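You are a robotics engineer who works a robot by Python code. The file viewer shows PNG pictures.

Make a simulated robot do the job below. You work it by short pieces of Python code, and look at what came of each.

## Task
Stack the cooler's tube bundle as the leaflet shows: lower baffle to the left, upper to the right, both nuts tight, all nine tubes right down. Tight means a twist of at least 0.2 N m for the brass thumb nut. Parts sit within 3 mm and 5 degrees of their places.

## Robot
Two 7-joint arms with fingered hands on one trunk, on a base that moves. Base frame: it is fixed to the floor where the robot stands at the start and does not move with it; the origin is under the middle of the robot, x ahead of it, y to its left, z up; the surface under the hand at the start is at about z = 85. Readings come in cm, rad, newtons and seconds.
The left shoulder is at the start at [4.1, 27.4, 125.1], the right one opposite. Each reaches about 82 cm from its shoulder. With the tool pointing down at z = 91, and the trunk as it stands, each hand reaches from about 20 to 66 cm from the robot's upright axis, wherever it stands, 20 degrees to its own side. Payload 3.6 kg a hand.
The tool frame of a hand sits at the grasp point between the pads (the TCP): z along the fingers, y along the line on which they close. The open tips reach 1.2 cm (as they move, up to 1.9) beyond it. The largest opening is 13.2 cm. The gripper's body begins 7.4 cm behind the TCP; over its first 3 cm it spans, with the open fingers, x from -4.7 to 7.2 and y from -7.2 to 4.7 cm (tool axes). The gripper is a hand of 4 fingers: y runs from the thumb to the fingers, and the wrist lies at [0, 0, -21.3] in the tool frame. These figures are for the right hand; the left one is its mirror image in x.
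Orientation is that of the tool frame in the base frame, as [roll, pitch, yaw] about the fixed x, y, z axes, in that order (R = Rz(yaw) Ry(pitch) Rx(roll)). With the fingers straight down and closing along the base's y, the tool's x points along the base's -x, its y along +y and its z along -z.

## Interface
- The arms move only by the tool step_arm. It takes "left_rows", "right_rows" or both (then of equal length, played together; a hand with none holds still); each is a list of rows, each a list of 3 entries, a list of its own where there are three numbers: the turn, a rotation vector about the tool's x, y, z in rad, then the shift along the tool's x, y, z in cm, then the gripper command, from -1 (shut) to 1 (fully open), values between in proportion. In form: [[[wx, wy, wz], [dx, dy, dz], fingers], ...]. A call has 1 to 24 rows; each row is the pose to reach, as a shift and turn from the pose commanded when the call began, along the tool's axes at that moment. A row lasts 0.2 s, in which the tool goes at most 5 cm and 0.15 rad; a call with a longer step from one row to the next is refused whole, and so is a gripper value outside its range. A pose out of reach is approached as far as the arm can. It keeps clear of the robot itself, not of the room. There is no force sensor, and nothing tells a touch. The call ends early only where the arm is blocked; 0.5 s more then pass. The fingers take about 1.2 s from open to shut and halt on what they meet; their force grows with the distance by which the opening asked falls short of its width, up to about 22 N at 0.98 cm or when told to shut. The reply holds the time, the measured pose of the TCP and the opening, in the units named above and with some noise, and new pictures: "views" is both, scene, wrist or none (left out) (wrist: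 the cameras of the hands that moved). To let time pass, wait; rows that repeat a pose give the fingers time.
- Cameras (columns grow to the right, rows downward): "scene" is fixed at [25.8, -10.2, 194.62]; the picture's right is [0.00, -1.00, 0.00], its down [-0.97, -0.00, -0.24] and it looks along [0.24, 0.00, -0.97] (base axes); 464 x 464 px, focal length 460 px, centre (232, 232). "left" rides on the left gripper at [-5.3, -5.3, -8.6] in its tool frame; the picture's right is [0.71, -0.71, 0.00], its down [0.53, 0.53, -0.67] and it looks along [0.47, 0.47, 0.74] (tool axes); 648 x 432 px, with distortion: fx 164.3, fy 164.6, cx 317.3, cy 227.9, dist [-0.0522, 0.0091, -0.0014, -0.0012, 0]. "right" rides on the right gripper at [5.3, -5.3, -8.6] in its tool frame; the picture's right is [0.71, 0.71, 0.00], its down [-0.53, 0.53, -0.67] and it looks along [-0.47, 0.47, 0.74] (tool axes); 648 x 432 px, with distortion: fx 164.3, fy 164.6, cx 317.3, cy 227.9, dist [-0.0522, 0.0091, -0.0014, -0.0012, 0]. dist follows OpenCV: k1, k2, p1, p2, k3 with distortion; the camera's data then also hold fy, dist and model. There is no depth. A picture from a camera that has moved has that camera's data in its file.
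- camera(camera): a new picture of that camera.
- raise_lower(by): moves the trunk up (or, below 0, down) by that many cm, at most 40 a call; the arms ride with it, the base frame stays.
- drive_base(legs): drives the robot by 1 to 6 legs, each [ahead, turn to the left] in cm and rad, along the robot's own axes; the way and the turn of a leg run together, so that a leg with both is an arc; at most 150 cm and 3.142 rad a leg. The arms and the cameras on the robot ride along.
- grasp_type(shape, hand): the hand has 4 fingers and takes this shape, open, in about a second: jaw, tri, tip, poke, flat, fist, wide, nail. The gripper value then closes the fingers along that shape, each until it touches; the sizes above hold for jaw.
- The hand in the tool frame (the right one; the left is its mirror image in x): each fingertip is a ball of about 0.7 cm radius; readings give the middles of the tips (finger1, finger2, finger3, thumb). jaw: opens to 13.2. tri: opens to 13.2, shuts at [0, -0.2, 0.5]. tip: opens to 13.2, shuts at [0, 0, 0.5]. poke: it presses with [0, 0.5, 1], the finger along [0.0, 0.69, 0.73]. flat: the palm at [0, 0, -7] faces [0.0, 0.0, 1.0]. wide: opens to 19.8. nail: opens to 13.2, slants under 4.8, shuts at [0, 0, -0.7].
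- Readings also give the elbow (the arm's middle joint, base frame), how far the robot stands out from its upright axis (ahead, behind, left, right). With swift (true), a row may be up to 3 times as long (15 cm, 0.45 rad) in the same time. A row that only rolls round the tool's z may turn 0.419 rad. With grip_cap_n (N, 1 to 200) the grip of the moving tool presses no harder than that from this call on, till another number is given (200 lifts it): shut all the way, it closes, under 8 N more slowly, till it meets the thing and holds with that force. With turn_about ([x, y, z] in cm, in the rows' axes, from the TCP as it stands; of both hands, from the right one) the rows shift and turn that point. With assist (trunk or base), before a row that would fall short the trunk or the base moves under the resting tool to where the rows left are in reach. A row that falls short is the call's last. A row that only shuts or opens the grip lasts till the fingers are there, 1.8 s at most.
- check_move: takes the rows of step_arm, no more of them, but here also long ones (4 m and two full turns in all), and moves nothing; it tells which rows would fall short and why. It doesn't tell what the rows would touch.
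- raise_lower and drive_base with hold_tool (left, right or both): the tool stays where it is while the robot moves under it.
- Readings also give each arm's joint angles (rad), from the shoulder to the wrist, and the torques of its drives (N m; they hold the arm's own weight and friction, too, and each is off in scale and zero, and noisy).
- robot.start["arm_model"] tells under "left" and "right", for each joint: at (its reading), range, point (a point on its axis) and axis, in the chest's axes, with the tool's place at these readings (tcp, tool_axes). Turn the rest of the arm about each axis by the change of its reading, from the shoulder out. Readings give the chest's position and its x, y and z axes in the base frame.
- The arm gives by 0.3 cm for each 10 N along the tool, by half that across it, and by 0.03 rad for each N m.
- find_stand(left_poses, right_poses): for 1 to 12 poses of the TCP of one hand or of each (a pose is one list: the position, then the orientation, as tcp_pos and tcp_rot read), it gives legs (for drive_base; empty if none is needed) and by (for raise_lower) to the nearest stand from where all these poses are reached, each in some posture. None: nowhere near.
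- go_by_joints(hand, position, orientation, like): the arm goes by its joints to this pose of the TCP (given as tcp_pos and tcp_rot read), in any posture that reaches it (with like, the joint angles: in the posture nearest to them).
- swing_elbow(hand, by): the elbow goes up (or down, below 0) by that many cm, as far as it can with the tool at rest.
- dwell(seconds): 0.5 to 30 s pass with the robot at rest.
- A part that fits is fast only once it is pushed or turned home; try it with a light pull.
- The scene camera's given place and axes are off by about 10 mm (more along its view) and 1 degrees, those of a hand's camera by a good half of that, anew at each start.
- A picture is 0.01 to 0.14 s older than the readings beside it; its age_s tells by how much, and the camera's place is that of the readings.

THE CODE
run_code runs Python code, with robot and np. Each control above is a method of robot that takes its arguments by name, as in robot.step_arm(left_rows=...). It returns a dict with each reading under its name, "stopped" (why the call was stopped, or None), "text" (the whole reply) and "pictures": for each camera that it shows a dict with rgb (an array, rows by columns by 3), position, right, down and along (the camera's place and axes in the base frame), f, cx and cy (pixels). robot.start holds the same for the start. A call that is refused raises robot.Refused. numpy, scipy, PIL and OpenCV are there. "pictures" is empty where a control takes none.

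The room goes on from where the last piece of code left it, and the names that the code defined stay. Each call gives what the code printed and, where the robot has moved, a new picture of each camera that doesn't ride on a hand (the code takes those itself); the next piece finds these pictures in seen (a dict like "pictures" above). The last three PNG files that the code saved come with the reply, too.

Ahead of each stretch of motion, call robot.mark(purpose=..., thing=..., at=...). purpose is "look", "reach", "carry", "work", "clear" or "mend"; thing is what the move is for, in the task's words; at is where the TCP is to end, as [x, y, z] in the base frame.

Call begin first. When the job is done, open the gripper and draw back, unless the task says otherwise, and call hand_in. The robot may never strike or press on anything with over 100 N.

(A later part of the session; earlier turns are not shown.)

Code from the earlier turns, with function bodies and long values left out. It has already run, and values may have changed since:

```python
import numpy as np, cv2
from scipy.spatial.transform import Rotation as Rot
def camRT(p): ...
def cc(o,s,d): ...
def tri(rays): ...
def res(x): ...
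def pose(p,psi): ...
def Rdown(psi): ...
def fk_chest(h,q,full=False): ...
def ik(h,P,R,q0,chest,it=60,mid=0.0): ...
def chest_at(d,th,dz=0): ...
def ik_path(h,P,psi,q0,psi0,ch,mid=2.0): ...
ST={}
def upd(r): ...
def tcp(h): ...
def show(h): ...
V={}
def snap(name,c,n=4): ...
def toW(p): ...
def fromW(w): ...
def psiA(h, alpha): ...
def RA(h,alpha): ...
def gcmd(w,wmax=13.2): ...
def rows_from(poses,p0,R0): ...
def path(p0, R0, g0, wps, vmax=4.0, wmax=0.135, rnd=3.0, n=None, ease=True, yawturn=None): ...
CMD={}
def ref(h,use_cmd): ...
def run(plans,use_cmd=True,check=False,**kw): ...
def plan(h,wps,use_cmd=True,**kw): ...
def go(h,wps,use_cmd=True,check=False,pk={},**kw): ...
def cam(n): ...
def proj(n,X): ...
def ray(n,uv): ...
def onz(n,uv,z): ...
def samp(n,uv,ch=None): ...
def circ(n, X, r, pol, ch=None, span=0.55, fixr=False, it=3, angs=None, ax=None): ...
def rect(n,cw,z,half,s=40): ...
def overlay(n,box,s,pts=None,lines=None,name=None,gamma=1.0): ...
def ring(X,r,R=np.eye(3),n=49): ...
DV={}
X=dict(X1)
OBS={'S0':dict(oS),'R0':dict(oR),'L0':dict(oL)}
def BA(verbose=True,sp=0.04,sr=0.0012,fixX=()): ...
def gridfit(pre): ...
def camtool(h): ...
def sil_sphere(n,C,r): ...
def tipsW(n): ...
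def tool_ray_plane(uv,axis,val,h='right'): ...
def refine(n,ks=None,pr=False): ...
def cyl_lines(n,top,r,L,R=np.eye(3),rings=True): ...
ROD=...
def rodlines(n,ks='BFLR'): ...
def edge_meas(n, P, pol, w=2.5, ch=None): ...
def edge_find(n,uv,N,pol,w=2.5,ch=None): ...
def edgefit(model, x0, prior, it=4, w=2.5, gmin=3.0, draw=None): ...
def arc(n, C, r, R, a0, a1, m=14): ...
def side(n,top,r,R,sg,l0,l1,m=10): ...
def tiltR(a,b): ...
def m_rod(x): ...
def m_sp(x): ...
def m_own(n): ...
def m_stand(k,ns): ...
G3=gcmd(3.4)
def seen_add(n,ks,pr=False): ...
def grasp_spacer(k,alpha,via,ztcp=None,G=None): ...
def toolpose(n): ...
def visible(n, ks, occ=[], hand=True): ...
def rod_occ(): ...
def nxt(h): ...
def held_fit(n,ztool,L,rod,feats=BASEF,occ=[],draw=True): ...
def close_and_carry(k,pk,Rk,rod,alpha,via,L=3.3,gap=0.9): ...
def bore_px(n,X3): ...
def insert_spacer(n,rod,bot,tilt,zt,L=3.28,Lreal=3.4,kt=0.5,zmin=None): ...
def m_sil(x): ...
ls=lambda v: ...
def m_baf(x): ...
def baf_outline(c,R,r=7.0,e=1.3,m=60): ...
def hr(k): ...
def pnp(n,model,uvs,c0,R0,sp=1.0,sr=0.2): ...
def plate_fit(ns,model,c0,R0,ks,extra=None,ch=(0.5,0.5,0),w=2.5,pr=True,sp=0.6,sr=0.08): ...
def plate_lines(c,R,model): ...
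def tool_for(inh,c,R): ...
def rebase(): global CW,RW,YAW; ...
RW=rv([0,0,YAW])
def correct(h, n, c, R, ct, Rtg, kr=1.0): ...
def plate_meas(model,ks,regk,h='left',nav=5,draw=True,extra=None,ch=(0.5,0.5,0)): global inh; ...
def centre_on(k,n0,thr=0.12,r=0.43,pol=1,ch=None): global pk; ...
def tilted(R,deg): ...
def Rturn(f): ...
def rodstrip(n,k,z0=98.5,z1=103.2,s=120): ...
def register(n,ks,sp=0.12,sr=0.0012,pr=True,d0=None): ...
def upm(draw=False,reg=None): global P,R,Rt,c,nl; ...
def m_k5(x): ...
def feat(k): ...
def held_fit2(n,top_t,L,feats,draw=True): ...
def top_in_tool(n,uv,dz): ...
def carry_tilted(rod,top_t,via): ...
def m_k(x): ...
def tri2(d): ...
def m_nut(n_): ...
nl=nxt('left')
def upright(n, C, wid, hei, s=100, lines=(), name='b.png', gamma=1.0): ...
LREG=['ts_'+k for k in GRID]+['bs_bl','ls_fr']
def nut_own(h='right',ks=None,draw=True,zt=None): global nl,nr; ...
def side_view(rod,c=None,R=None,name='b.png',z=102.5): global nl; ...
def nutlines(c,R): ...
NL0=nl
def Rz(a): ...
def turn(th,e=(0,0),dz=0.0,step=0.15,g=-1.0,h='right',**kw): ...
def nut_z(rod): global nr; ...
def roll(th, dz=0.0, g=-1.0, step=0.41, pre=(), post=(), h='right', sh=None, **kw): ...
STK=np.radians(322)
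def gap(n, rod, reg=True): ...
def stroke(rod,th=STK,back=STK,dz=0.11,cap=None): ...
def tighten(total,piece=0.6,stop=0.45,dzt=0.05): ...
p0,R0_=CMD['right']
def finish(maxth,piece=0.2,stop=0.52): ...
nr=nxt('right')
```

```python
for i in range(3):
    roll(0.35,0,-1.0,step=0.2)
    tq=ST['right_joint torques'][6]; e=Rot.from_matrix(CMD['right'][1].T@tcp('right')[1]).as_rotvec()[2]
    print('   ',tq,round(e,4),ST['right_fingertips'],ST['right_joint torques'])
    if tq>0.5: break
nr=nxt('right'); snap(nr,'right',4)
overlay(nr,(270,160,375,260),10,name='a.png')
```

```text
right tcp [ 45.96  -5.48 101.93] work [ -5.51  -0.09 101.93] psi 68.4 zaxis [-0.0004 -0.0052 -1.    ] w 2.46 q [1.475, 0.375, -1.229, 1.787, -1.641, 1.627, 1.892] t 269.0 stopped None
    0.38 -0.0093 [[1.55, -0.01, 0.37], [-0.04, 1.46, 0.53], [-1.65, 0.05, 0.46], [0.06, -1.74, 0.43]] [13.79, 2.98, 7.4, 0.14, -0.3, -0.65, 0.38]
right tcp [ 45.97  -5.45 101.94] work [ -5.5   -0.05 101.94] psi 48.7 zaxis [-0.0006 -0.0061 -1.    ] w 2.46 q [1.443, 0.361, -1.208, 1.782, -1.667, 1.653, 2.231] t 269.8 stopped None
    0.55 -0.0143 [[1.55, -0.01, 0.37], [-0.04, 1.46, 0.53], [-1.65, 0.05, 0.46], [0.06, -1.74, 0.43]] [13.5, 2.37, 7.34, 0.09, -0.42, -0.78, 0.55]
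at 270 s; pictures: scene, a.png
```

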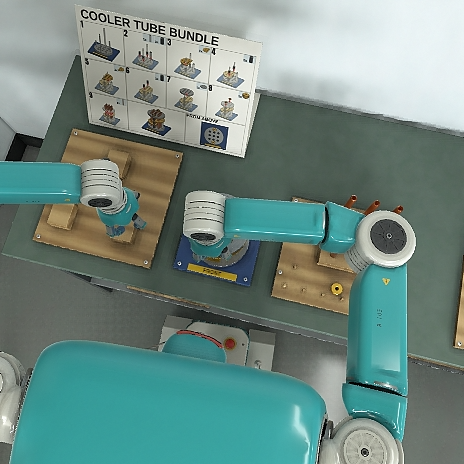

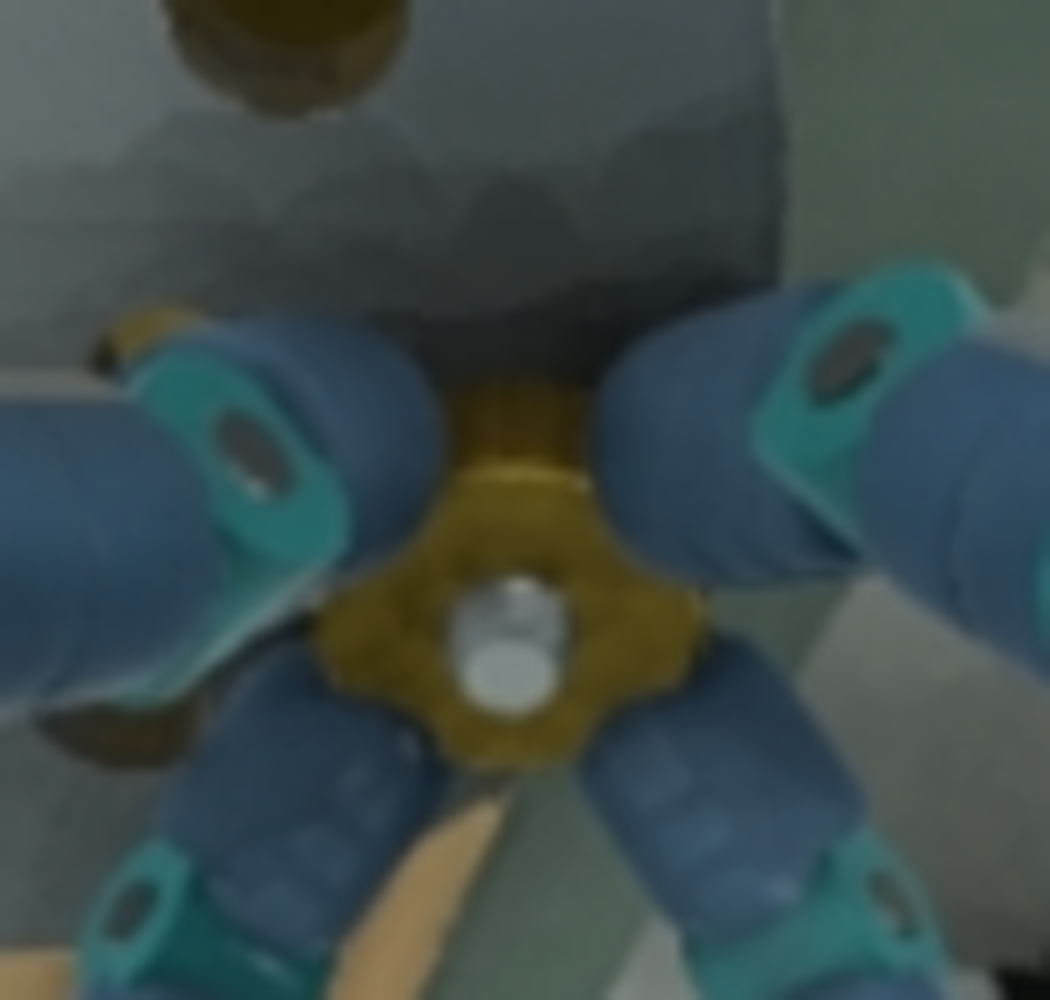

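```python
p0,R0_=CMD['right']
def alpha(h,R):
    Rc,tc=camtool(h); d=RW.T@R@tc; return np.degrees(np.arctan2(d[1],d[0]))
a0=alpha('right',R0_); print(a0)
N2=X['n2']; print(toW(N2))
Rn2=RA('right',120); Ph2=N2+[0,0,4.6]+RW@np.array([0.1,-0.1,0])
wps=[(p0+[0,0,3.6],R0_,G3),(fromW(np.array([-5.8,-8,107.5])),RA('right',a0+50),G3),(fromW(np.array([-6.2,-19,107.5])),RA('right',a0+120),G3),(fromW(np.array([-6.2,-28,104.5])),RA('right',110),G3),(Ph2+RW@np.array([-0.3,0,5]),Rn2,G3),(Ph2,Rn2,G3,2)]
robot.mark(purpose='clear',thing='brass thumb nut',at=(p0+[0,0,3.6]).round(1).tolist())
run({'right':[(p0,R0_,G3)]})
pl=plan('right',wps,vmax=3.8); print(len(pl))
for p,R,g in pl: print(toW(p).round(1), round(alpha('right',R)), end=' | ')
run({'right':pl[:24]},check=True)
```

```text
-71.8274462073538
[ -5.51547696 -29.55822352  87.92605428]
right tcp [ 46.12  -5.29 102.07] work [ -5.4    0.14 102.07] psi 47.9 zaxis [-0.0014 -0.0069 -1.    ] w 3.37 q [1.443, 0.36, -1.21, 1.778, -1.669, 1.651, 2.243] t 271.8 stopped None
   meas-cmd [-0.092  0.215  0.151] [-0.0021  0.0007  0.0003]
30
[ -5.3  -0.1 103.2] -72 | [ -5.3  -0.5 105.4] -69 | [ -5.4  -1.7 105.9] -62 | [ -5.5  -2.8 106.2] -54 | [ -5.6  -4.  106.5] -46 | [ -5.6  -5.2 106.8] -38 | [ -5.7  -6.4 107.1] -31 | [ -5.8  -7.6 107.4] -23 | [ -5.8  -8.8 107.5] -15 | [ -5.9 -10.  107.5] -8 | [ -5.9 -11.3 107.5] 0 | [ -6.  -12.5 107.5] 8 | [ -6.  -13.7 107.5] 16 | [ -6.1 -14.9 107.5] 23 | [ -6.1 -16.1 107.5] 31 | [ -6.1 -17.3 107.5] 39 | [ -6.2 -18.5 107.5] 47 | [ -6.2 -19.7 107.3] 54 | [ -6.2 -20.8 106.9] 62 | [ -6.2 -22.  106.5] 70 | [ -6.2 -23.1 106.1] 78 | [ -6.2 -24.2 105.8] 85 | [ -6.2 -25.3 105.4] 93 | [ -6.2 -26.5 105. ] 101 | [ -6.2 -27.6 104.5] 108 | [ -6.  -28.5 102.2] 115 | [ -5.8 -29.4  98.6] 119 | [ -5.6 -29.7  95.7] 121 | [ -5.5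 -29.7  93.4] 121 | [ -5.4 -29.7  92.5] 121 | every row is in reach
right fingertips at the last pose, as now bent (base frame): [[40.7, -29.3, 104.6], [40.5, -32.7, 104.5], [37.2, -32.4, 104.5], [37.4, -29.1, 104.6]]
at 272 s; pictures: scene
```

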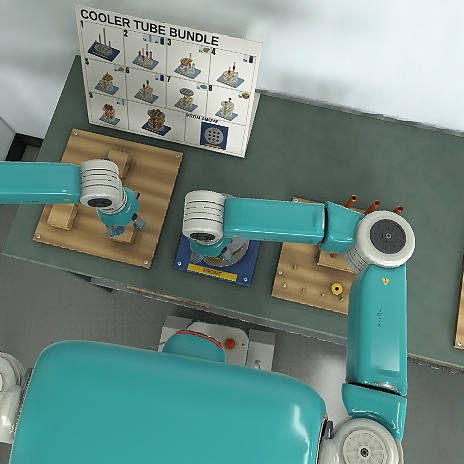

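```python
robot.mark(purpose='reach',thing='second brass thumb nut',at=N2.round(1).tolist())
pl=plan('right',wps,vmax=4.5,wmax=0.2); print(len(pl))
run({'right':pl},swift=True) if len(pl)<=24 else run({'right':plan('right',wps,vmax=3.8)})
print(ST['right_fingertips'])
nr=nxt('right'); snap(nr,'right',4)
kk=visible(nr,[k for k in X if k.startswith(('bs_','rs_'))]); print(kk); register(nr,kk)
c,r_,rms,con=circ(nr,X['n2'],**feat('n2')); print(toW(c),r_,rms,con)
P,Rt=toolpose(nr); print('tool',toW(P),'nut-tool',RW.T@(c-P), 'tilt',RW.T@Rt[:,2]); print('cmd',toW(CMD['right'][0]))
overlay(nr,(220,120,430,330),5,lines=[ring(c,0.41,RW),ring(c,1.3,RW,40)]+[ring(np.r_[(c+Rt@np.array(t)*[1,1,0])[:2],87.4],0.8,RW) for t in ST['right_fingertips']],name='a.png')
side_view('F');
```

```text
22
right tcp [ 38.89 -34.16  92.63] work [ -5.46 -29.62  92.63] psi -118.9 zaxis [ 0.0027 -0.0026 -1.    ] w 3.37 q [0.803, 1.208, -1.038, 2.264, -1.888, 1.482, -1.607] t 276.7 stopped None
   meas-cmd [-0.048  0.034  0.104] [-0.0019 -0.0032  0.0011]
[[2.35, -0.05, 0.53], [0.05, 2.35, 0.57], [-2.29, -0.03, 0.52], [-0.05, -2.34, 0.56]]
['rs_bl']
R127 no features
[ -5.6448211  -29.47215669  87.92605428] 0.42681908507388266 0.016344607545949567 54.26429748535156
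tool [ -5.58187321 -29.37553754  92.56609097] nut-tool [-0.06294788 -0.09661915 -4.64003669] tilt [ 0.00385091 -0.00024762 -0.99999255]
cmd [ -5.41547696 -29.65822352  92.52605428]
at 277 s; pictures: scene, a.png, b.png
```

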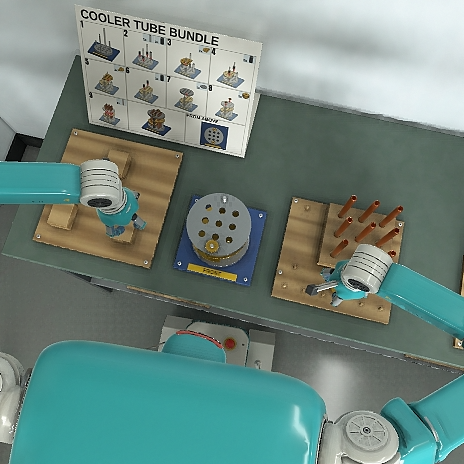

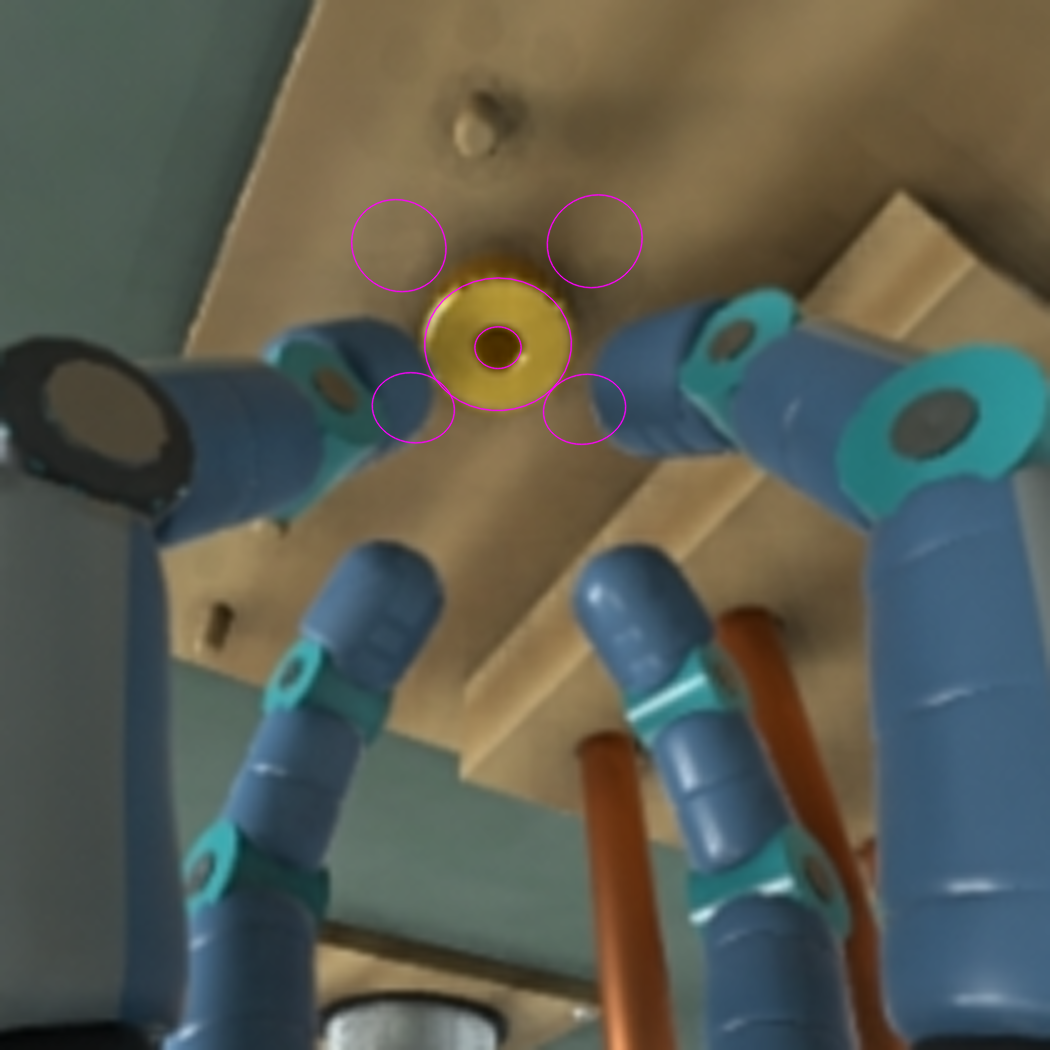

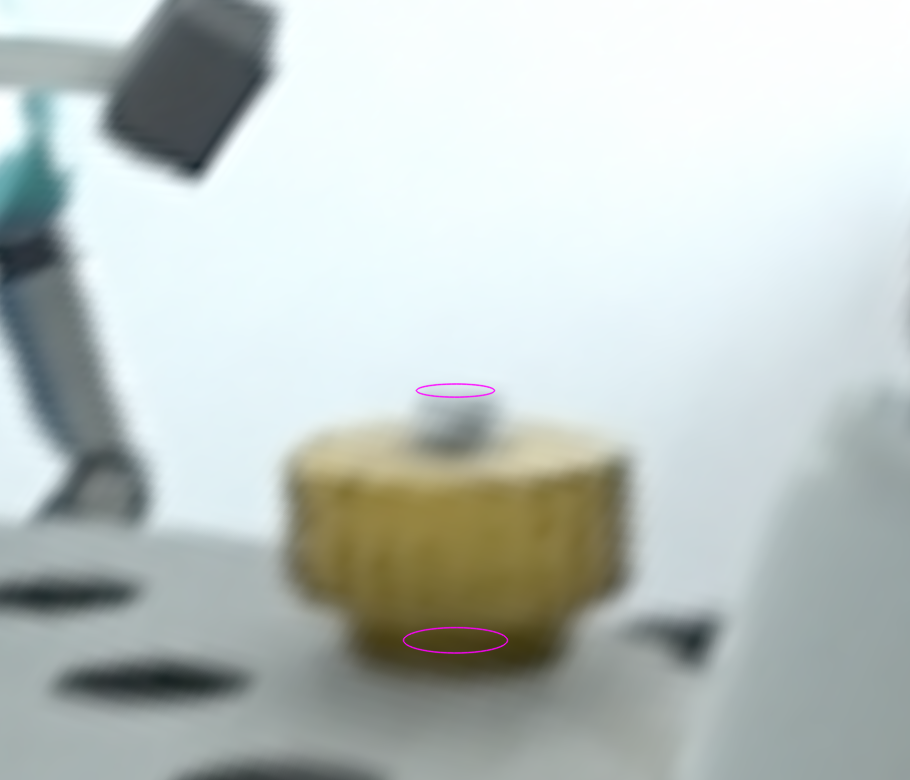

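```python
p0,R0_=CMD['right']
pg=p0+RW@np.array([-0.05,-0.10,-4.68])
go('right',[(pg,R0_,G3,4)],grip_cap_n=12)
nr=nxt('right'); snap(nr,'right',4)
c,r_,rms,con=circ(nr,X['n2'],**feat('n2')); print(toW(c),r_,rms,con)
P,Rt=toolpose(nr); print('tool',toW(P),'nut-tool',RW.T@(c-P), 'tilt',RW.T@Rt[:,2]); print('cmd',toW(CMD['right'][0]))
overlay(nr,(250,150,400,280),8,lines=[ring(c,0.41,RW),ring(c,1.3,RW,40)],name='a.png')
```

```text
right tcp [ 38.88 -34.18  87.79] work [ -5.47 -29.65  87.79] psi -118.9 zaxis [ 0.0027 -0.0026 -1.    ] w 3.37 q [0.731, 1.157, -1.1, 2.196, -2.009, 1.415, -1.63] t 278.4 stopped None
   meas-cmd [-0.003  0.112 -0.056] [-0.0019 -0.0032  0.0011]
[ -5.43671822 -29.57724121  87.92605428] 0.4292302397388318 0.018927096909377723 78.81095886230469
tool [ -5.51825545 -29.58320445  87.91749785] nut-tool [0.08153723 0.00596324 0.00855643] tilt [ 0.00281478 -0.00106005 -0.99999548]
cmd [ -5.46547696 -29.75822352  87.84605428]
at 278 s; pictures: scene, a.png
```

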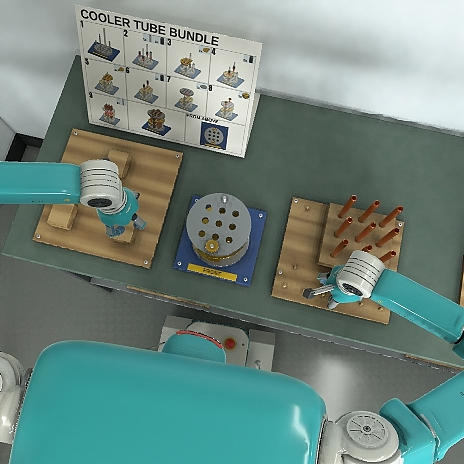

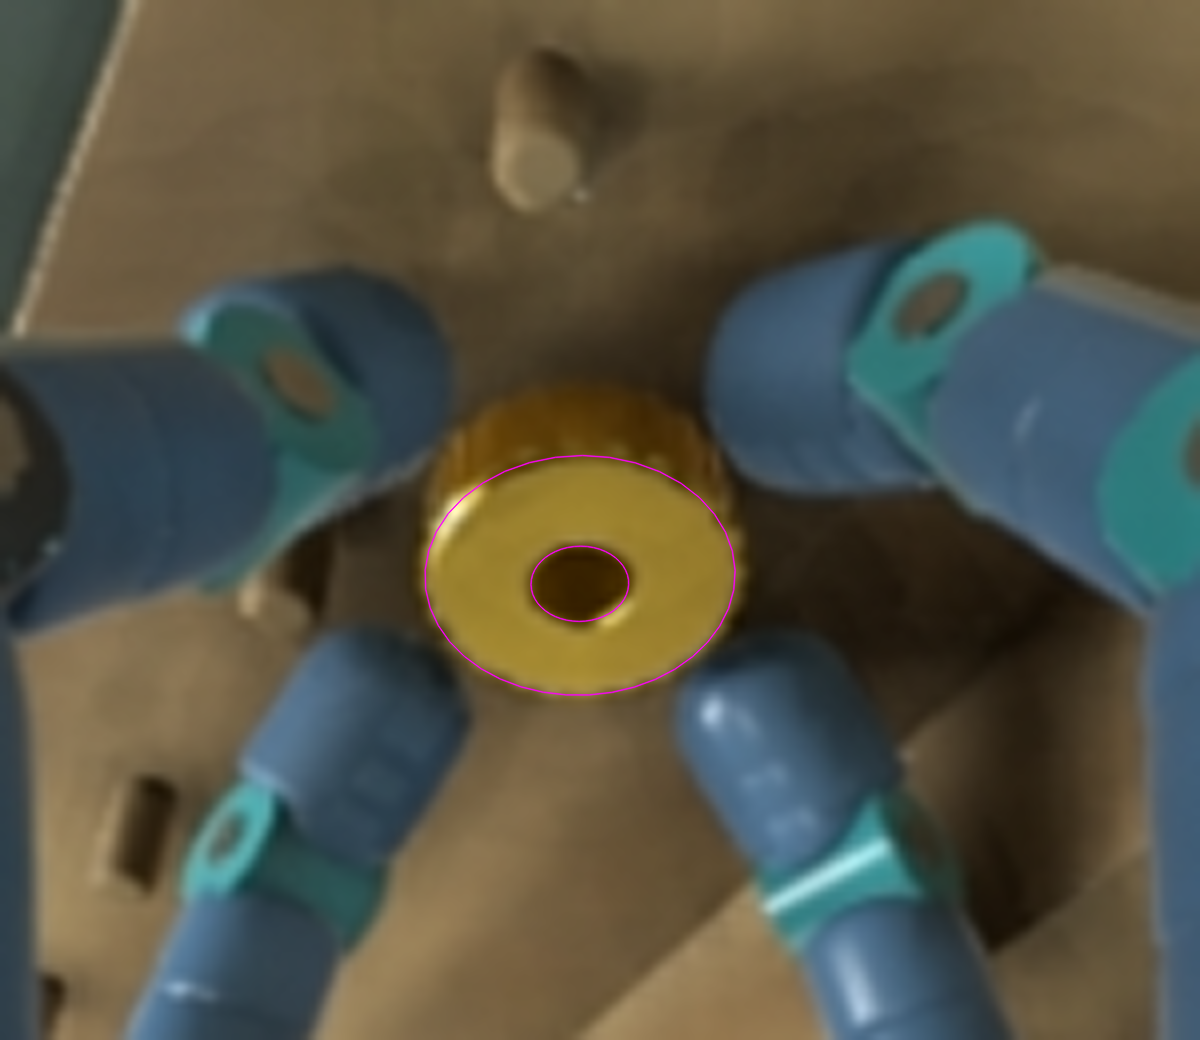

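```python
p0,R0_=CMD['right']
pg2=p0+RW@np.array([0.03,0,-0.03])
run({'right':[(pg2,R0_,-1.0)]*3})
print(ST['right_fingertips'],ST['right_joint torques'])
nr=nxt('right'); snap(nr,'right',4)
c,r_,rms,con=circ(nr,X['n2'],**feat('n2')); P,Rt=toolpose(nr); print('nut-tool',RW.T@(c-P),r_,rms)
inn=(Rt.T@(c-P),Rt.T@RW)
A0=192
Rh=RA('right',A0); Ph=fromW(np.array([5.4+0.1,-0.1,104.45]))-Rh@inn[0]
wps=[(pg2+[0,0,1.0],R0_,-1.0),(pg2+[0,0,4.0],R0_,-1.0),(fromW(np.array([-6,-28,103.5])),RA('right',135),-1.0),(fromW(np.array([-2,-16,106.8])),RA('right',160),-1.0),(fromW(np.array([4.5,-3,106.8])),RA('right',186),-1.0),(Ph+[0,0,1.3],Rh,-1.0),(Ph,Rh,-1.0,2)]
pl=plan('right',wps,vmax=3.8); print(len(pl))
for p,R,g in pl: print(toW(p).round(1), round(alpha('right',R)), end=' | ')
run({'right':pl},check=True)
```

```text
right tcp [ 38.86 -34.18  87.79] work [ -5.49 -29.65  87.79] psi -118.9 zaxis [ 0.0027 -0.0026 -1.    ] w 2.11 q [0.731, 1.157, -1.1, 2.196, -2.009, 1.415, -1.63] t 280.0 stopped None
   meas-cmd [-0.052  0.108 -0.026] [-0.0019 -0.0032  0.0011]
[[1.67, -0.03, 0.46], [-0.02, 1.64, 0.57], [-1.6, 0.01, 0.52], [-0.01, -1.61, 0.52]] [8.45, 6.37, 4.68, 1.93, -0.01, -0.07, 0.04]
nut-tool [ 0.10028843 -0.02100097  0.00880357] 0.4340813890640497 0.021376549192732144
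16
[ -5.4 -29.8  89. ] 121 | [ -5.5 -29.6  92.4] 123 | [ -5.6 -29.1  96.1] 127 | [ -5.8 -28.6  99.8] 132 | [ -5.7 -27.5 103. ] 137 | [ -4.9 -24.6 104.4] 143 | [ -3.7 -21.2 105.4] 151 | [ -2.6 -17.7 106.3] 158 | [ -1.2 -14.3 106.8] 165 | [  0.5 -11.  106.8] 171 | [  2.2  -7.6 106.8] 178 | [  3.9  -4.2 106.7] -175 | [  5.1  -1.2 106.1] -169 | [  5.4  -0.2 105.2] -167 | [  5.4  -0.2 104.7] -167 | [  5.4  -0.2 104.4] -167 | every row is in reach
right fingertips at the last pose, as now bent (base frame): [[55.3, -6.9, 104.1], [57.7, -7.0, 104.1], [57.6, -9.3, 104.1], [55.3, -9.2, 104.1]]
at 280 s; pictures: scene
```

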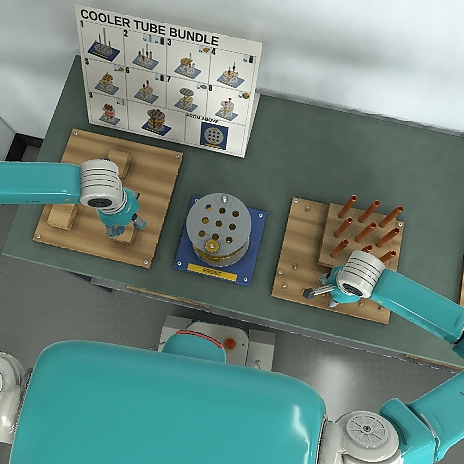

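```python
robot.mark(purpose='carry',thing='second brass thumb nut',at=Ph.round(1).tolist())
run({'right':pl})
print(ST['right_fingertips'],ST['right_joint torques'],ST["right joints allow a turn about the tool's z of"])
c,R=nut_own(); print(list(OBS[nr]))
def side_view(rod,c=None,R=None,name='b.png',z=102.5):
    global nl
    nl=nxt('left'); snap(nl,'left',4); DV[nl]=DV[NL0].copy()
    for k in ('position','right','down','along'): V[nl][k]=V[NL0][k]
    register(nl,LREG,pr=False,d0=DV[nl])
    u=ROD[rod][0]
    L=[ring(fromW(np.array([u,0,z_])),r,RW) for z_,r in ((100.58,0.4),(102.5,0.3))]
    if c is not None: L+=nutlines(c,R)
    return upright(nl,fromW(np.array([u,0,z])),7,6,130,lines=L,gamma=0.7,name=name)
side_view('B',c,R)
overlay(nr,(270,160,375,260),10,lines=nutlines(c,R)+[ring(fromW(np.array([5.4,0,z])),r,RW) for z,r in ((100.58,0.4),(102.5,0.3))],name='a.png')
```

```text
right tcp [ 56.71  -8.   104.64] work [  5.53   0.06 104.64] psi -46.8 zaxis [ 0.0016 -0.0026 -1.    ] w 2.11 q [1.515, 0.351, -1.168, 1.374, -1.641, 1.658, -2.759] t 283.6 stopped None
   meas-cmd [0.086 0.246 0.199] [-0.0021 -0.0022  0.0015]
[[1.67, -0.03, 0.46], [-0.02, 1.64, 0.57], [-1.6, 0.01, 0.52], [-0.01, -1.61, 0.52]] [13.86, 3.6, 5.17, 0.12, -0.03, -0.11, 0.06] [5.76, -0.175]
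R131 reg 9 med 0.14 max 1.39 [-0.001  0.001  0.     0.07  -0.047  0.089]
nut top [  5.482   0.112 104.655] tool [  5.425  -0.005 104.646] toolz [ 0.0016 -0.0019 -1.    ] slip [0.006 0.028 0.   ] r 0.433 rms 0.020
['bs_br', 'rs_bl', 'rs_fl', 'ls_fr', 'ts_bm', 'ts_br', 'ts_mr', 'ts_fl', 'ts_fr']
at 284 s; pictures: scene, b.png, a.png
```

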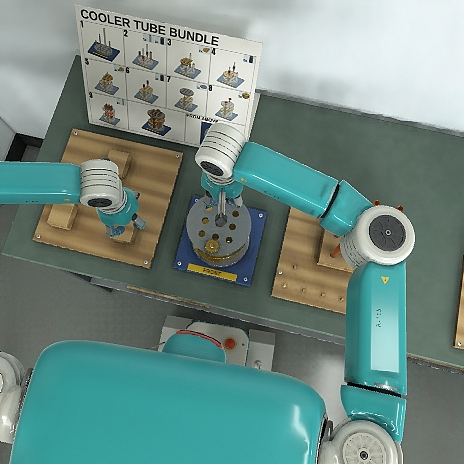

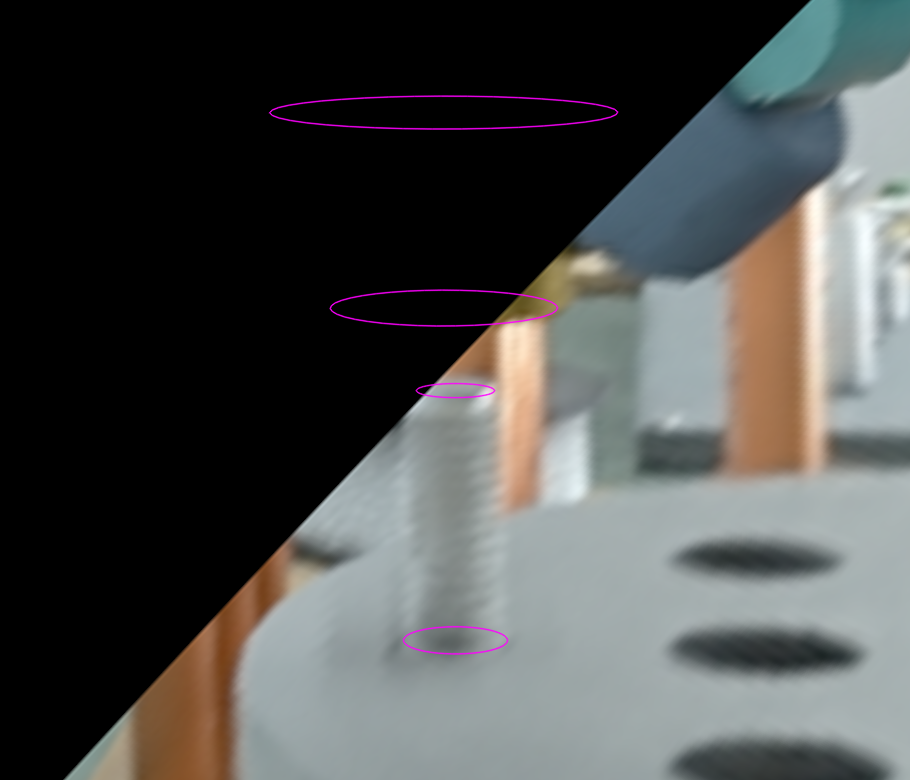

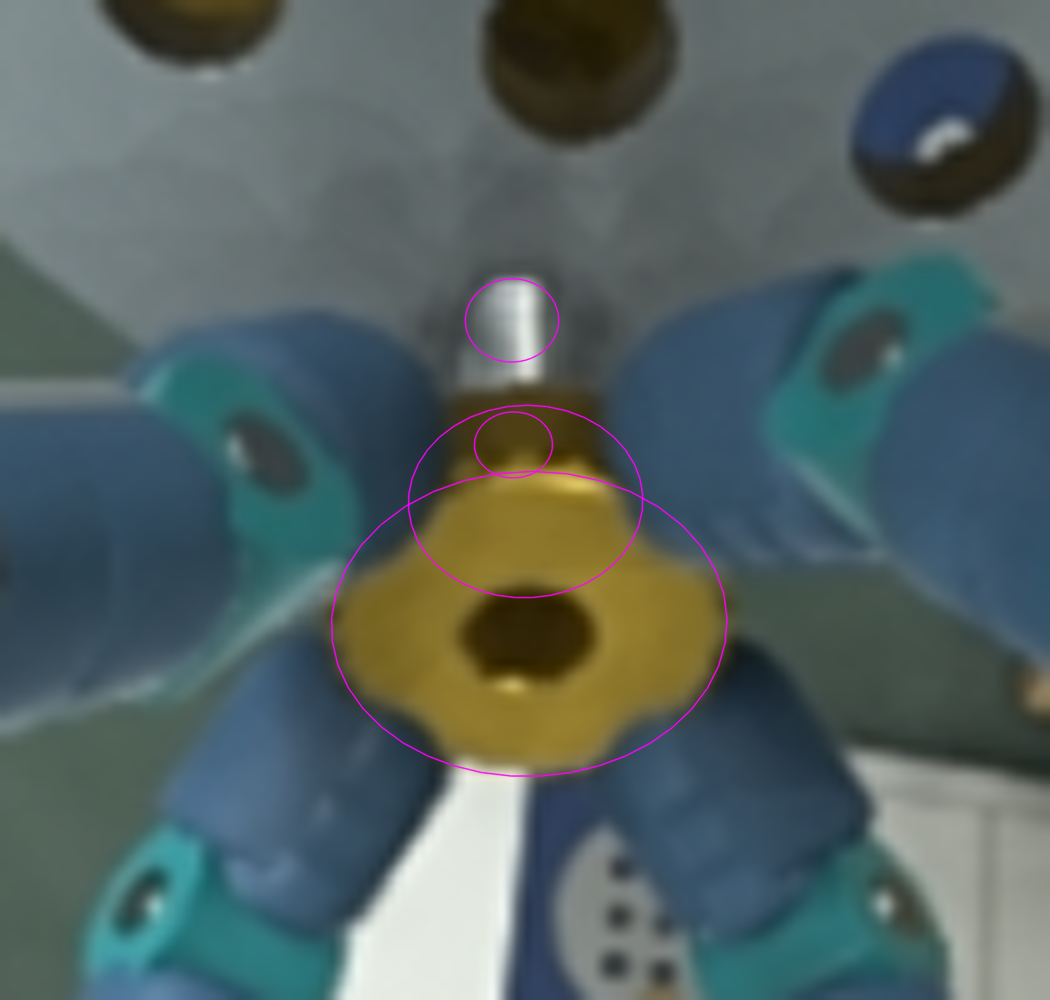

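```python
p0,R0_=CMD['right']
p=p0+RW@np.array([-0.03,-0.10,-0.45])
run({'right':[(p+[0,0,0.2],R0_,-1.0),(p,R0_,-1.0)]})
c,R=nut_own(); side_view('B',c,R);
```

```text
right tcp [ 56.54  -8.33 104.16] work [  5.45  -0.3  104.16] psi -46.8 zaxis [ 0.0016 -0.0026 -1.    ] w 2.11 q [1.504, 0.356, -1.173, 1.386, -1.646, 1.653, -2.754] t 284.3 stopped None
   meas-cmd [ 0.03  -0.016  0.169] [-0.0021 -0.0022  0.0015]
R133 reg 9 med 0.12 max 0.36 [-0.001  0.001  0.    -0.128  0.005  0.106]
nut top [  5.391  -0.073 104.186] tool [  5.332  -0.189 104.177] toolz [ 0.0009 -0.0025 -1.    ] slip [0.008 0.026 0.   ] r 0.432 rms 0.021
at 284 s; pictures: scene, b.png
```

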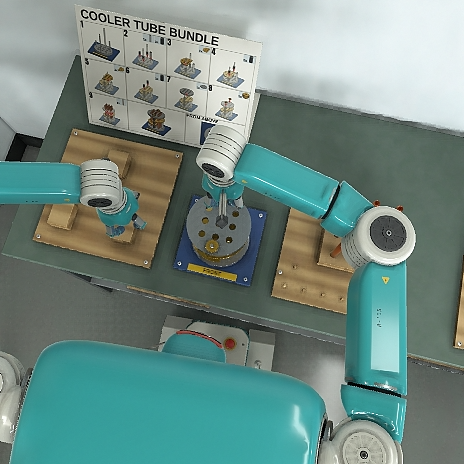

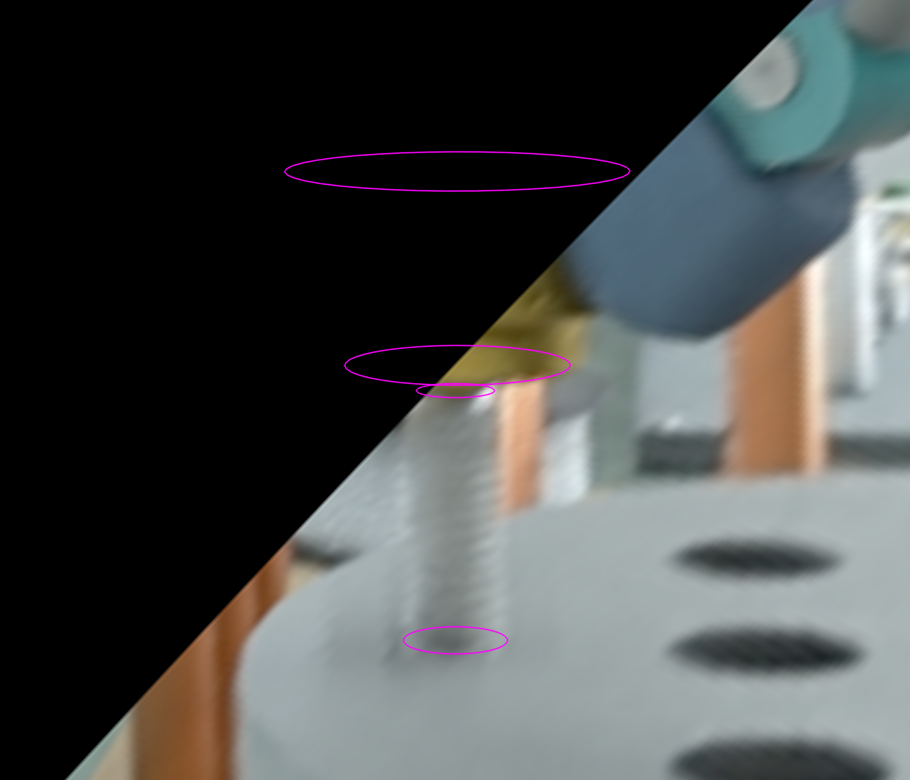

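```python
p0,R0_=CMD['right']
p=p0+RW@np.array([0.075,0.05,-0.7])
run({'right':[(np.r_[p[:2],p0[2]-0.05],R0_,-1.0),(p+[0,0,0.35],R0_,-1.0),(p,R0_,-1.0)]})
c,R=nut_own(); side_view('B',c,R);
print(ST['right_fingertips'],ST['right_joint torques'])
```

```text
right tcp [ 56.48  -8.22 103.28] work [  5.36  -0.21 103.28] psi -46.8 zaxis [ 0.0023 -0.0033 -1.    ] w 2.11 q [1.494, 0.349, -1.183, 1.379, -1.656, 1.639, -2.758] t 285.3 stopped None
   meas-cmd [-0.13   0.027 -0.011] [-0.0027 -0.003   0.0015]
R135 reg 10 med 0.21 max 0.92 [-0.002  0.002 -0.001 -0.088  0.018  0.114]
nut top [  5.47   0.01 103.35] tool [  5.413  -0.108 103.341] toolz [ 0.001  -0.0027 -1.    ] slip [0.006 0.029 0.   ] r 0.432 rms 0.021
[[1.67, -0.03, 0.46], [-0.02, 1.64, 0.57], [-1.6, 0.01, 0.52], [-0.01, -1.61, 0.52]] [13.8, 4.25, 5.53, 0.52, 0.02, -0.09, -0.02]
at 285 s; pictures: scene, b.png
```

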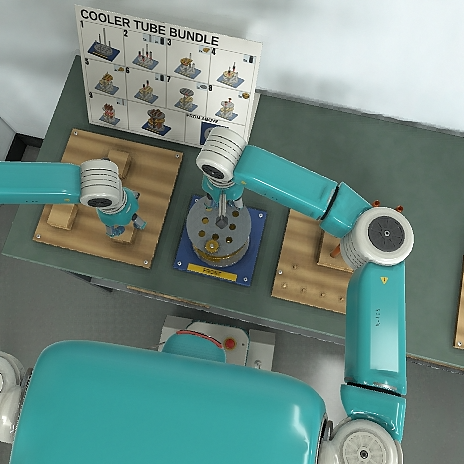

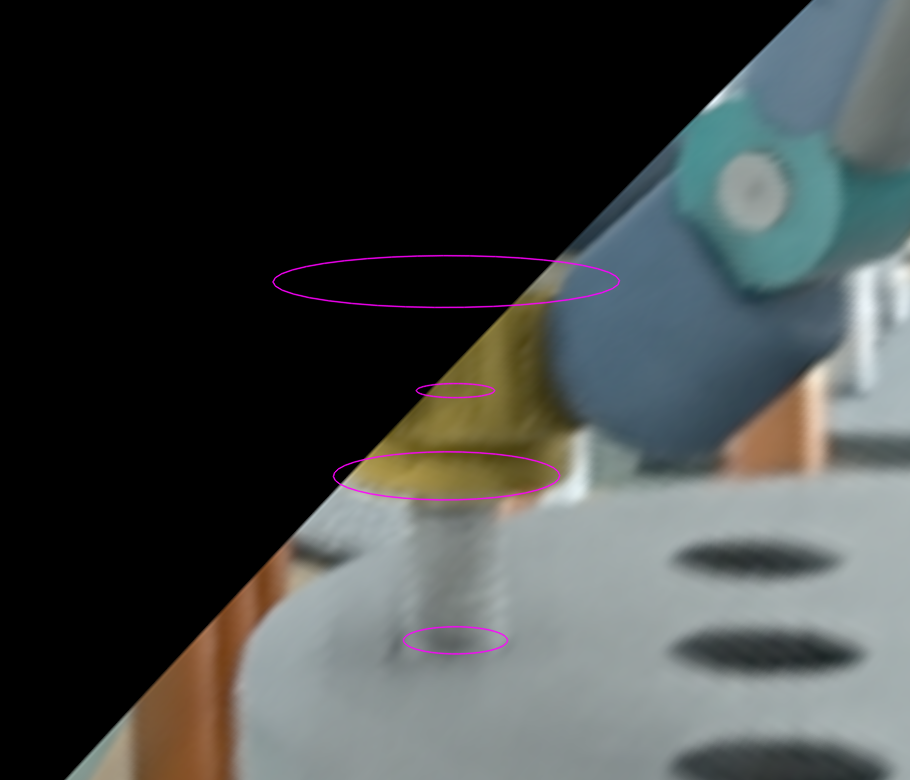

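```python
P,Rt=toolpose(nr); e=Rt.T@(fromW(np.array([5.41,0.0,P[2]]))-P); print(e)
robot.mark(purpose='work',thing='second brass thumb nut',at=fromW(np.array([5.4,0,102.0])).round(1).tolist())
p0,R0_=CMD['right']; e=np.r_[e[:2],0]
ths=np.r_[np.linspace(0.1,0.8,5),np.linspace(0.8,np.radians(322),17)[1:]]
dzs=np.interp(ths,[0,0.8,ths[-1]],[0,0.8,0.93])
run({'right':[(p0+R0_@((np.eye(3)-Rz(t))@e+[0,0,d]),R0_@Rz(t),-1.0) for t,d in zip(ths,dzs)]},swift=True)
print(ST['right_fingertips'],ST['right_joint torques'],ST["right joints allow a turn about the tool's z of"])
A,P,Rt=nut_z('B'); side_view('B',A,RW); print(gap(nl,'B'))
```

```text
[ 0.06160149  0.08859295 -0.00029258]
right tcp [ 56.67  -8.04 102.44] work [  5.51   0.01 102.44] psi -8.7 zaxis [ 0.0042  0.001  -1.    ] w 2.12 q [1.374, 0.29, -1.031, 1.374, -1.82, 1.754, 2.834] t 289.9 stopped None
   meas-cmd [-0.054  0.222  0.079] [ 0.0019 -0.0038  0.0033]
[[1.67, -0.03, 0.46], [-0.02, 1.64, 0.57], [-1.6, 0.01, 0.52], [-0.01, -1.61, 0.52]] [14.13, 3.55, 6.28, 1.92, 0.35, 0.16, 0.08] [0.175, -5.76]
R137 reg 6 med 0.14 max 0.28 [-0.     0.001 -0.001  0.101 -0.115 -0.036]
nut top z 102.599 side miss [-0.016  0.012] tool [  5.49   -0.048 102.495] cmd [  5.56   -0.214 102.361] r 0.440 rms 0.011
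(np.float64(100.23000000000002), np.float32(1.536794), np.float32(1.591712))
at 290 s; pictures: scene, b.png
```

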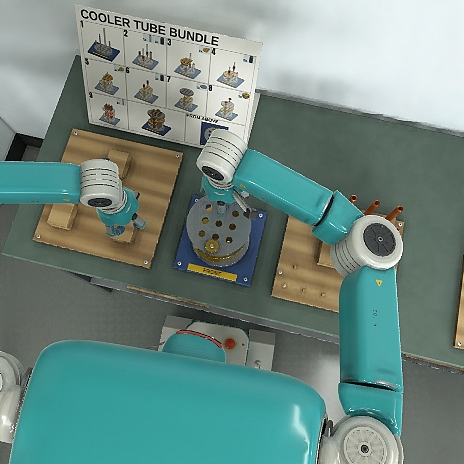

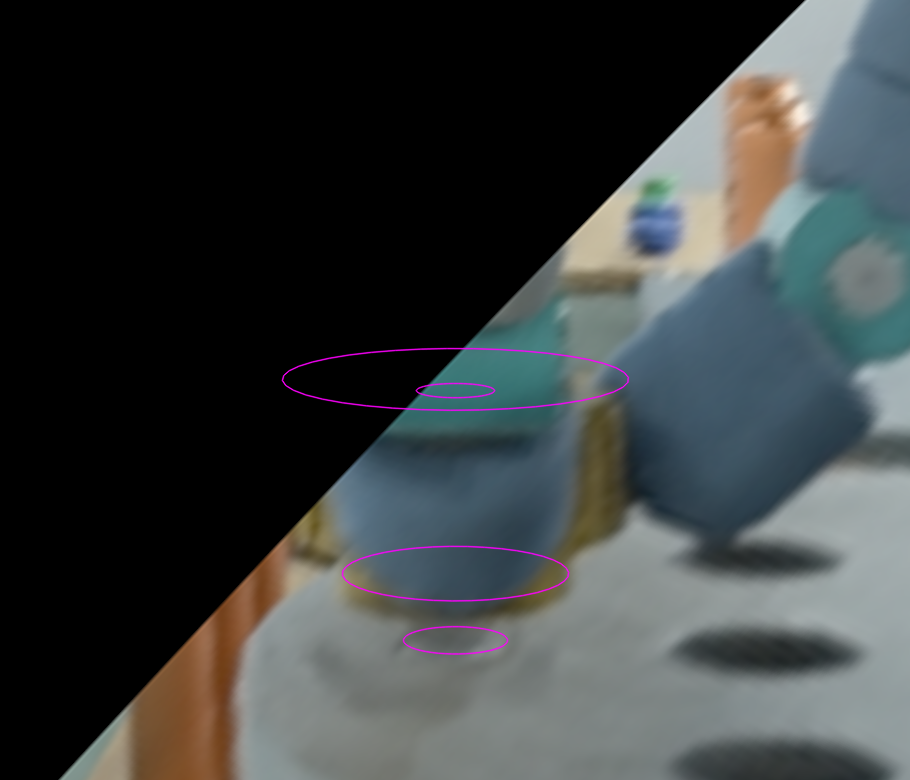

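```python
STK=np.radians(331)
sh=fromW(np.array([5.46,-0.14,102.35]))-CMD['right'][0]; print(sh)
for i in range(3):
    roll(-np.radians(327) if i==0 else -STK,0,G3,pre=[G3],post=[G3],sh=sh if i==0 else None,grip_cap_n=14)
    side_view('B'); g=gap(nl,'B'); print('gap',np.round(g,2),ST["right joints allow a turn about the tool's z of"])
    if g[0]<100.68: break
    roll(STK,0.11,-1.0,pre=[-1.0,-1.0])
    print(ST['right_fingertips'],ST['right_joint torques'])
    if ST['right_joint torques'][6]>0.2: break
side_view('B');
```

```text
[-0.07907291  0.09587333 -0.01146023]
right tcp [ 56.47  -8.03 102.51] work [  5.31  -0.03 102.51] psi -41.7 zaxis [-0.0033  0.0038 -1.    ] w 3.46 q [1.515, 0.358, -1.243, 1.377, -1.616, 1.583, -2.85] t 294.0 stopped None
gap [100.97   2.72  49.71] [5.934, 0.0]
right tcp [ 56.56  -8.09 102.23] work [  5.41  -0.07 102.23] psi -12.7 zaxis [-0.0024  0.0032 -1.    ] w 2.26 q [1.382, 0.297, -1.044, 1.374, -1.799, 1.744, 2.904] t 298.2 stopped None
[[1.59, -0.01, 0.57], [0.01, 1.66, 0.59], [-1.66, -0.03, 0.49], [-0.03, -1.59, 0.4]] [14.08, 3.19, 5.57, 0.77, -0.12, 0.06, 0.06]
right tcp [ 56.51  -8.08 102.21] work [  5.36  -0.07 102.21] psi -41.7 zaxis [-0.0004  0.0011 -1.    ] w 3.6 q [1.517, 0.361, -1.243, 1.382, -1.618, 1.585, -2.843] t 302.6 stopped None
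gap [100.86   5.36  39.25] [5.934, 0.0]
right tcp [ 56.49  -8.2  102.13] work [  5.37  -0.19 102.13] psi -12.6 zaxis [-0.0007  0.0059 -1.    ] w 2.3 q [1.379, 0.295, -1.044, 1.375, -1.806, 1.744, 2.906] t 307.3 stopped None
[[1.63, -0.05, 0.54], [-0.01, 1.7, 0.44], [-1.66, 0.01, 0.4], [0.03, -1.6, 0.38]] [15.03, 2.18, 5.28, 1.37, 0.07, -0.09, 0.07]
right tcp [ 56.47  -8.04 102.26] work [  5.31  -0.04 102.26] psi -41.9 zaxis [ 0.0026 -0.0001 -1.    ] w 3.46 q [1.52, 0.358, -1.253, 1.375, -1.616, 1.576, -2.845] t 311.8 stopped None
gap [100.76   7.39  41.93] [5.934, 0.0]
right tcp [ 56.54  -8.09 102.14] work [  5.39  -0.07 102.14] psi -12.9 zaxis [ 0.0019 -0.0008 -1.    ] w 2.07 q [1.377, 0.293, -1.049, 1.377, -1.81, 1.742, 2.911] t 316.1 stopped None
[[1.66, -0.02, 0.42], [-0.02, 1.71, 0.52], [-1.72, 0.05, 0.49], [0.06, -1.69, 0.57]] [13.57, 2.72, 5.52, 2.41, 0.58, 0.1, 0.08]
at 316 s; pictures: scene, b.png
```

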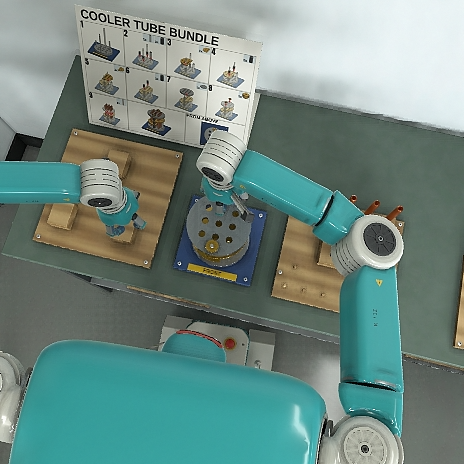

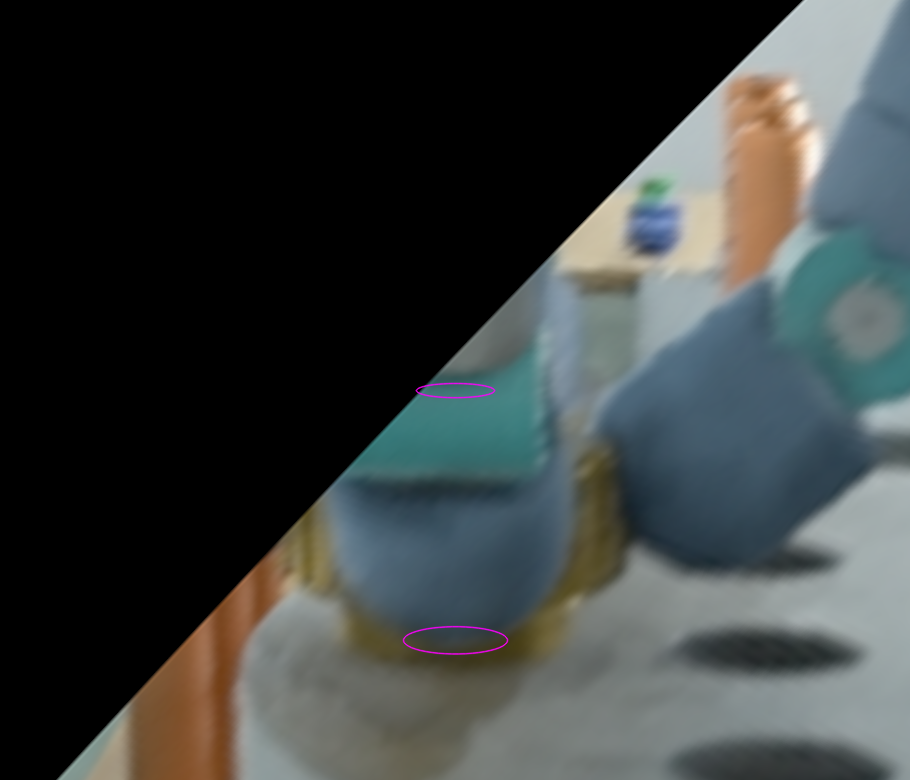

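```python
roll(-STK,0.05,G3,pre=[G3],post=[G3],grip_cap_n=22)
side_view('B'); g=gap(nl,'B'); print('gap',np.round(g,2))
done=np.radians(185)
roll(done,0.04,-1.0,pre=[-1.0,-1.0])
log=[]
while True:
    tq=ST['right_joint torques'][6]; e=Rot.from_matrix(CMD['right'][1].T@tcp('right')[1]).as_rotvec()[2]
    print('   ',round(np.degrees(done)),tq,round(e,4),ST['right_fingertips'])
    if tq>0.48 or done>STK-0.05: break
    th=min(0.6 if tq<0.25 else 0.35,STK-done); roll(th,0,-1.0,step=0.3); done+=th
side_view('B');
```

```text
right tcp [ 56.58  -8.08 102.1 ] work [  5.43  -0.05 102.1 ] psi -41.8 zaxis [ 0.0015  0.0062 -1.    ] w 3.52 q [1.529, 0.365, -1.262, 1.381, -1.602, 1.566, -2.845] t 320.4 stopped None
gap [100.79  10.5   49.47]
right tcp [ 56.44  -8.12 102.04] work [  5.3   -0.12 102.04] psi 133.1 zaxis [ 0.0019  0.0018 -1.    ] w 2.24 q [1.464, 0.339, -1.178, 1.379, -1.688, 1.634, 0.38] t 323.3 stopped None
    185 0.12 -0.0011 [[1.67, 0.06, 0.42], [0.06, 1.58, 0.49], [-1.58, -0.03, 0.49], [0.01, -1.57, 0.37]]
right tcp [ 56.43  -8.12 102.04] work [  5.29  -0.13 102.04] psi 99.0 zaxis [-0.0042  0.0034 -1.    ] w 2.21 q [1.436, 0.326, -1.14, 1.375, -1.719, 1.665, 0.97] t 324.1 stopped None
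    219 0.19 -0.0061 [[1.67, 0.06, 0.42], [0.06, 1.58, 0.49], [-1.58, -0.03, 0.49], [0.01, -1.57, 0.37]]
right tcp [ 56.42  -8.11 102.03] work [  5.28  -0.12 102.03] psi 64.8 zaxis [-0.0028  0.0024 -1.    ] w 2.21 q [1.424, 0.319, -1.122, 1.375, -1.738, 1.681, 1.566] t 324.9 stopped None
    254 0.33 -0.0081 [[1.67, 0.06, 0.42], [0.06, 1.58, 0.49], [-1.58, -0.03, 0.49], [0.01, -1.57, 0.37]]
right tcp [ 56.42  -8.11 102.03] work [  5.28  -0.12 102.03] psi 45.1 zaxis [-0.0011  0.004  -1.    ] w 2.21 q [1.417, 0.316, -1.108, 1.375, -1.749, 1.689, 1.909] t 325.7 stopped None
    274 0.5 -0.0141 [[1.67, 0.06, 0.42], [0.06, 1.58, 0.49], [-1.58, -0.03, 0.49], [0.01, -1.57, 0.37]]
at 326 s; pictures: scene, b.png
```

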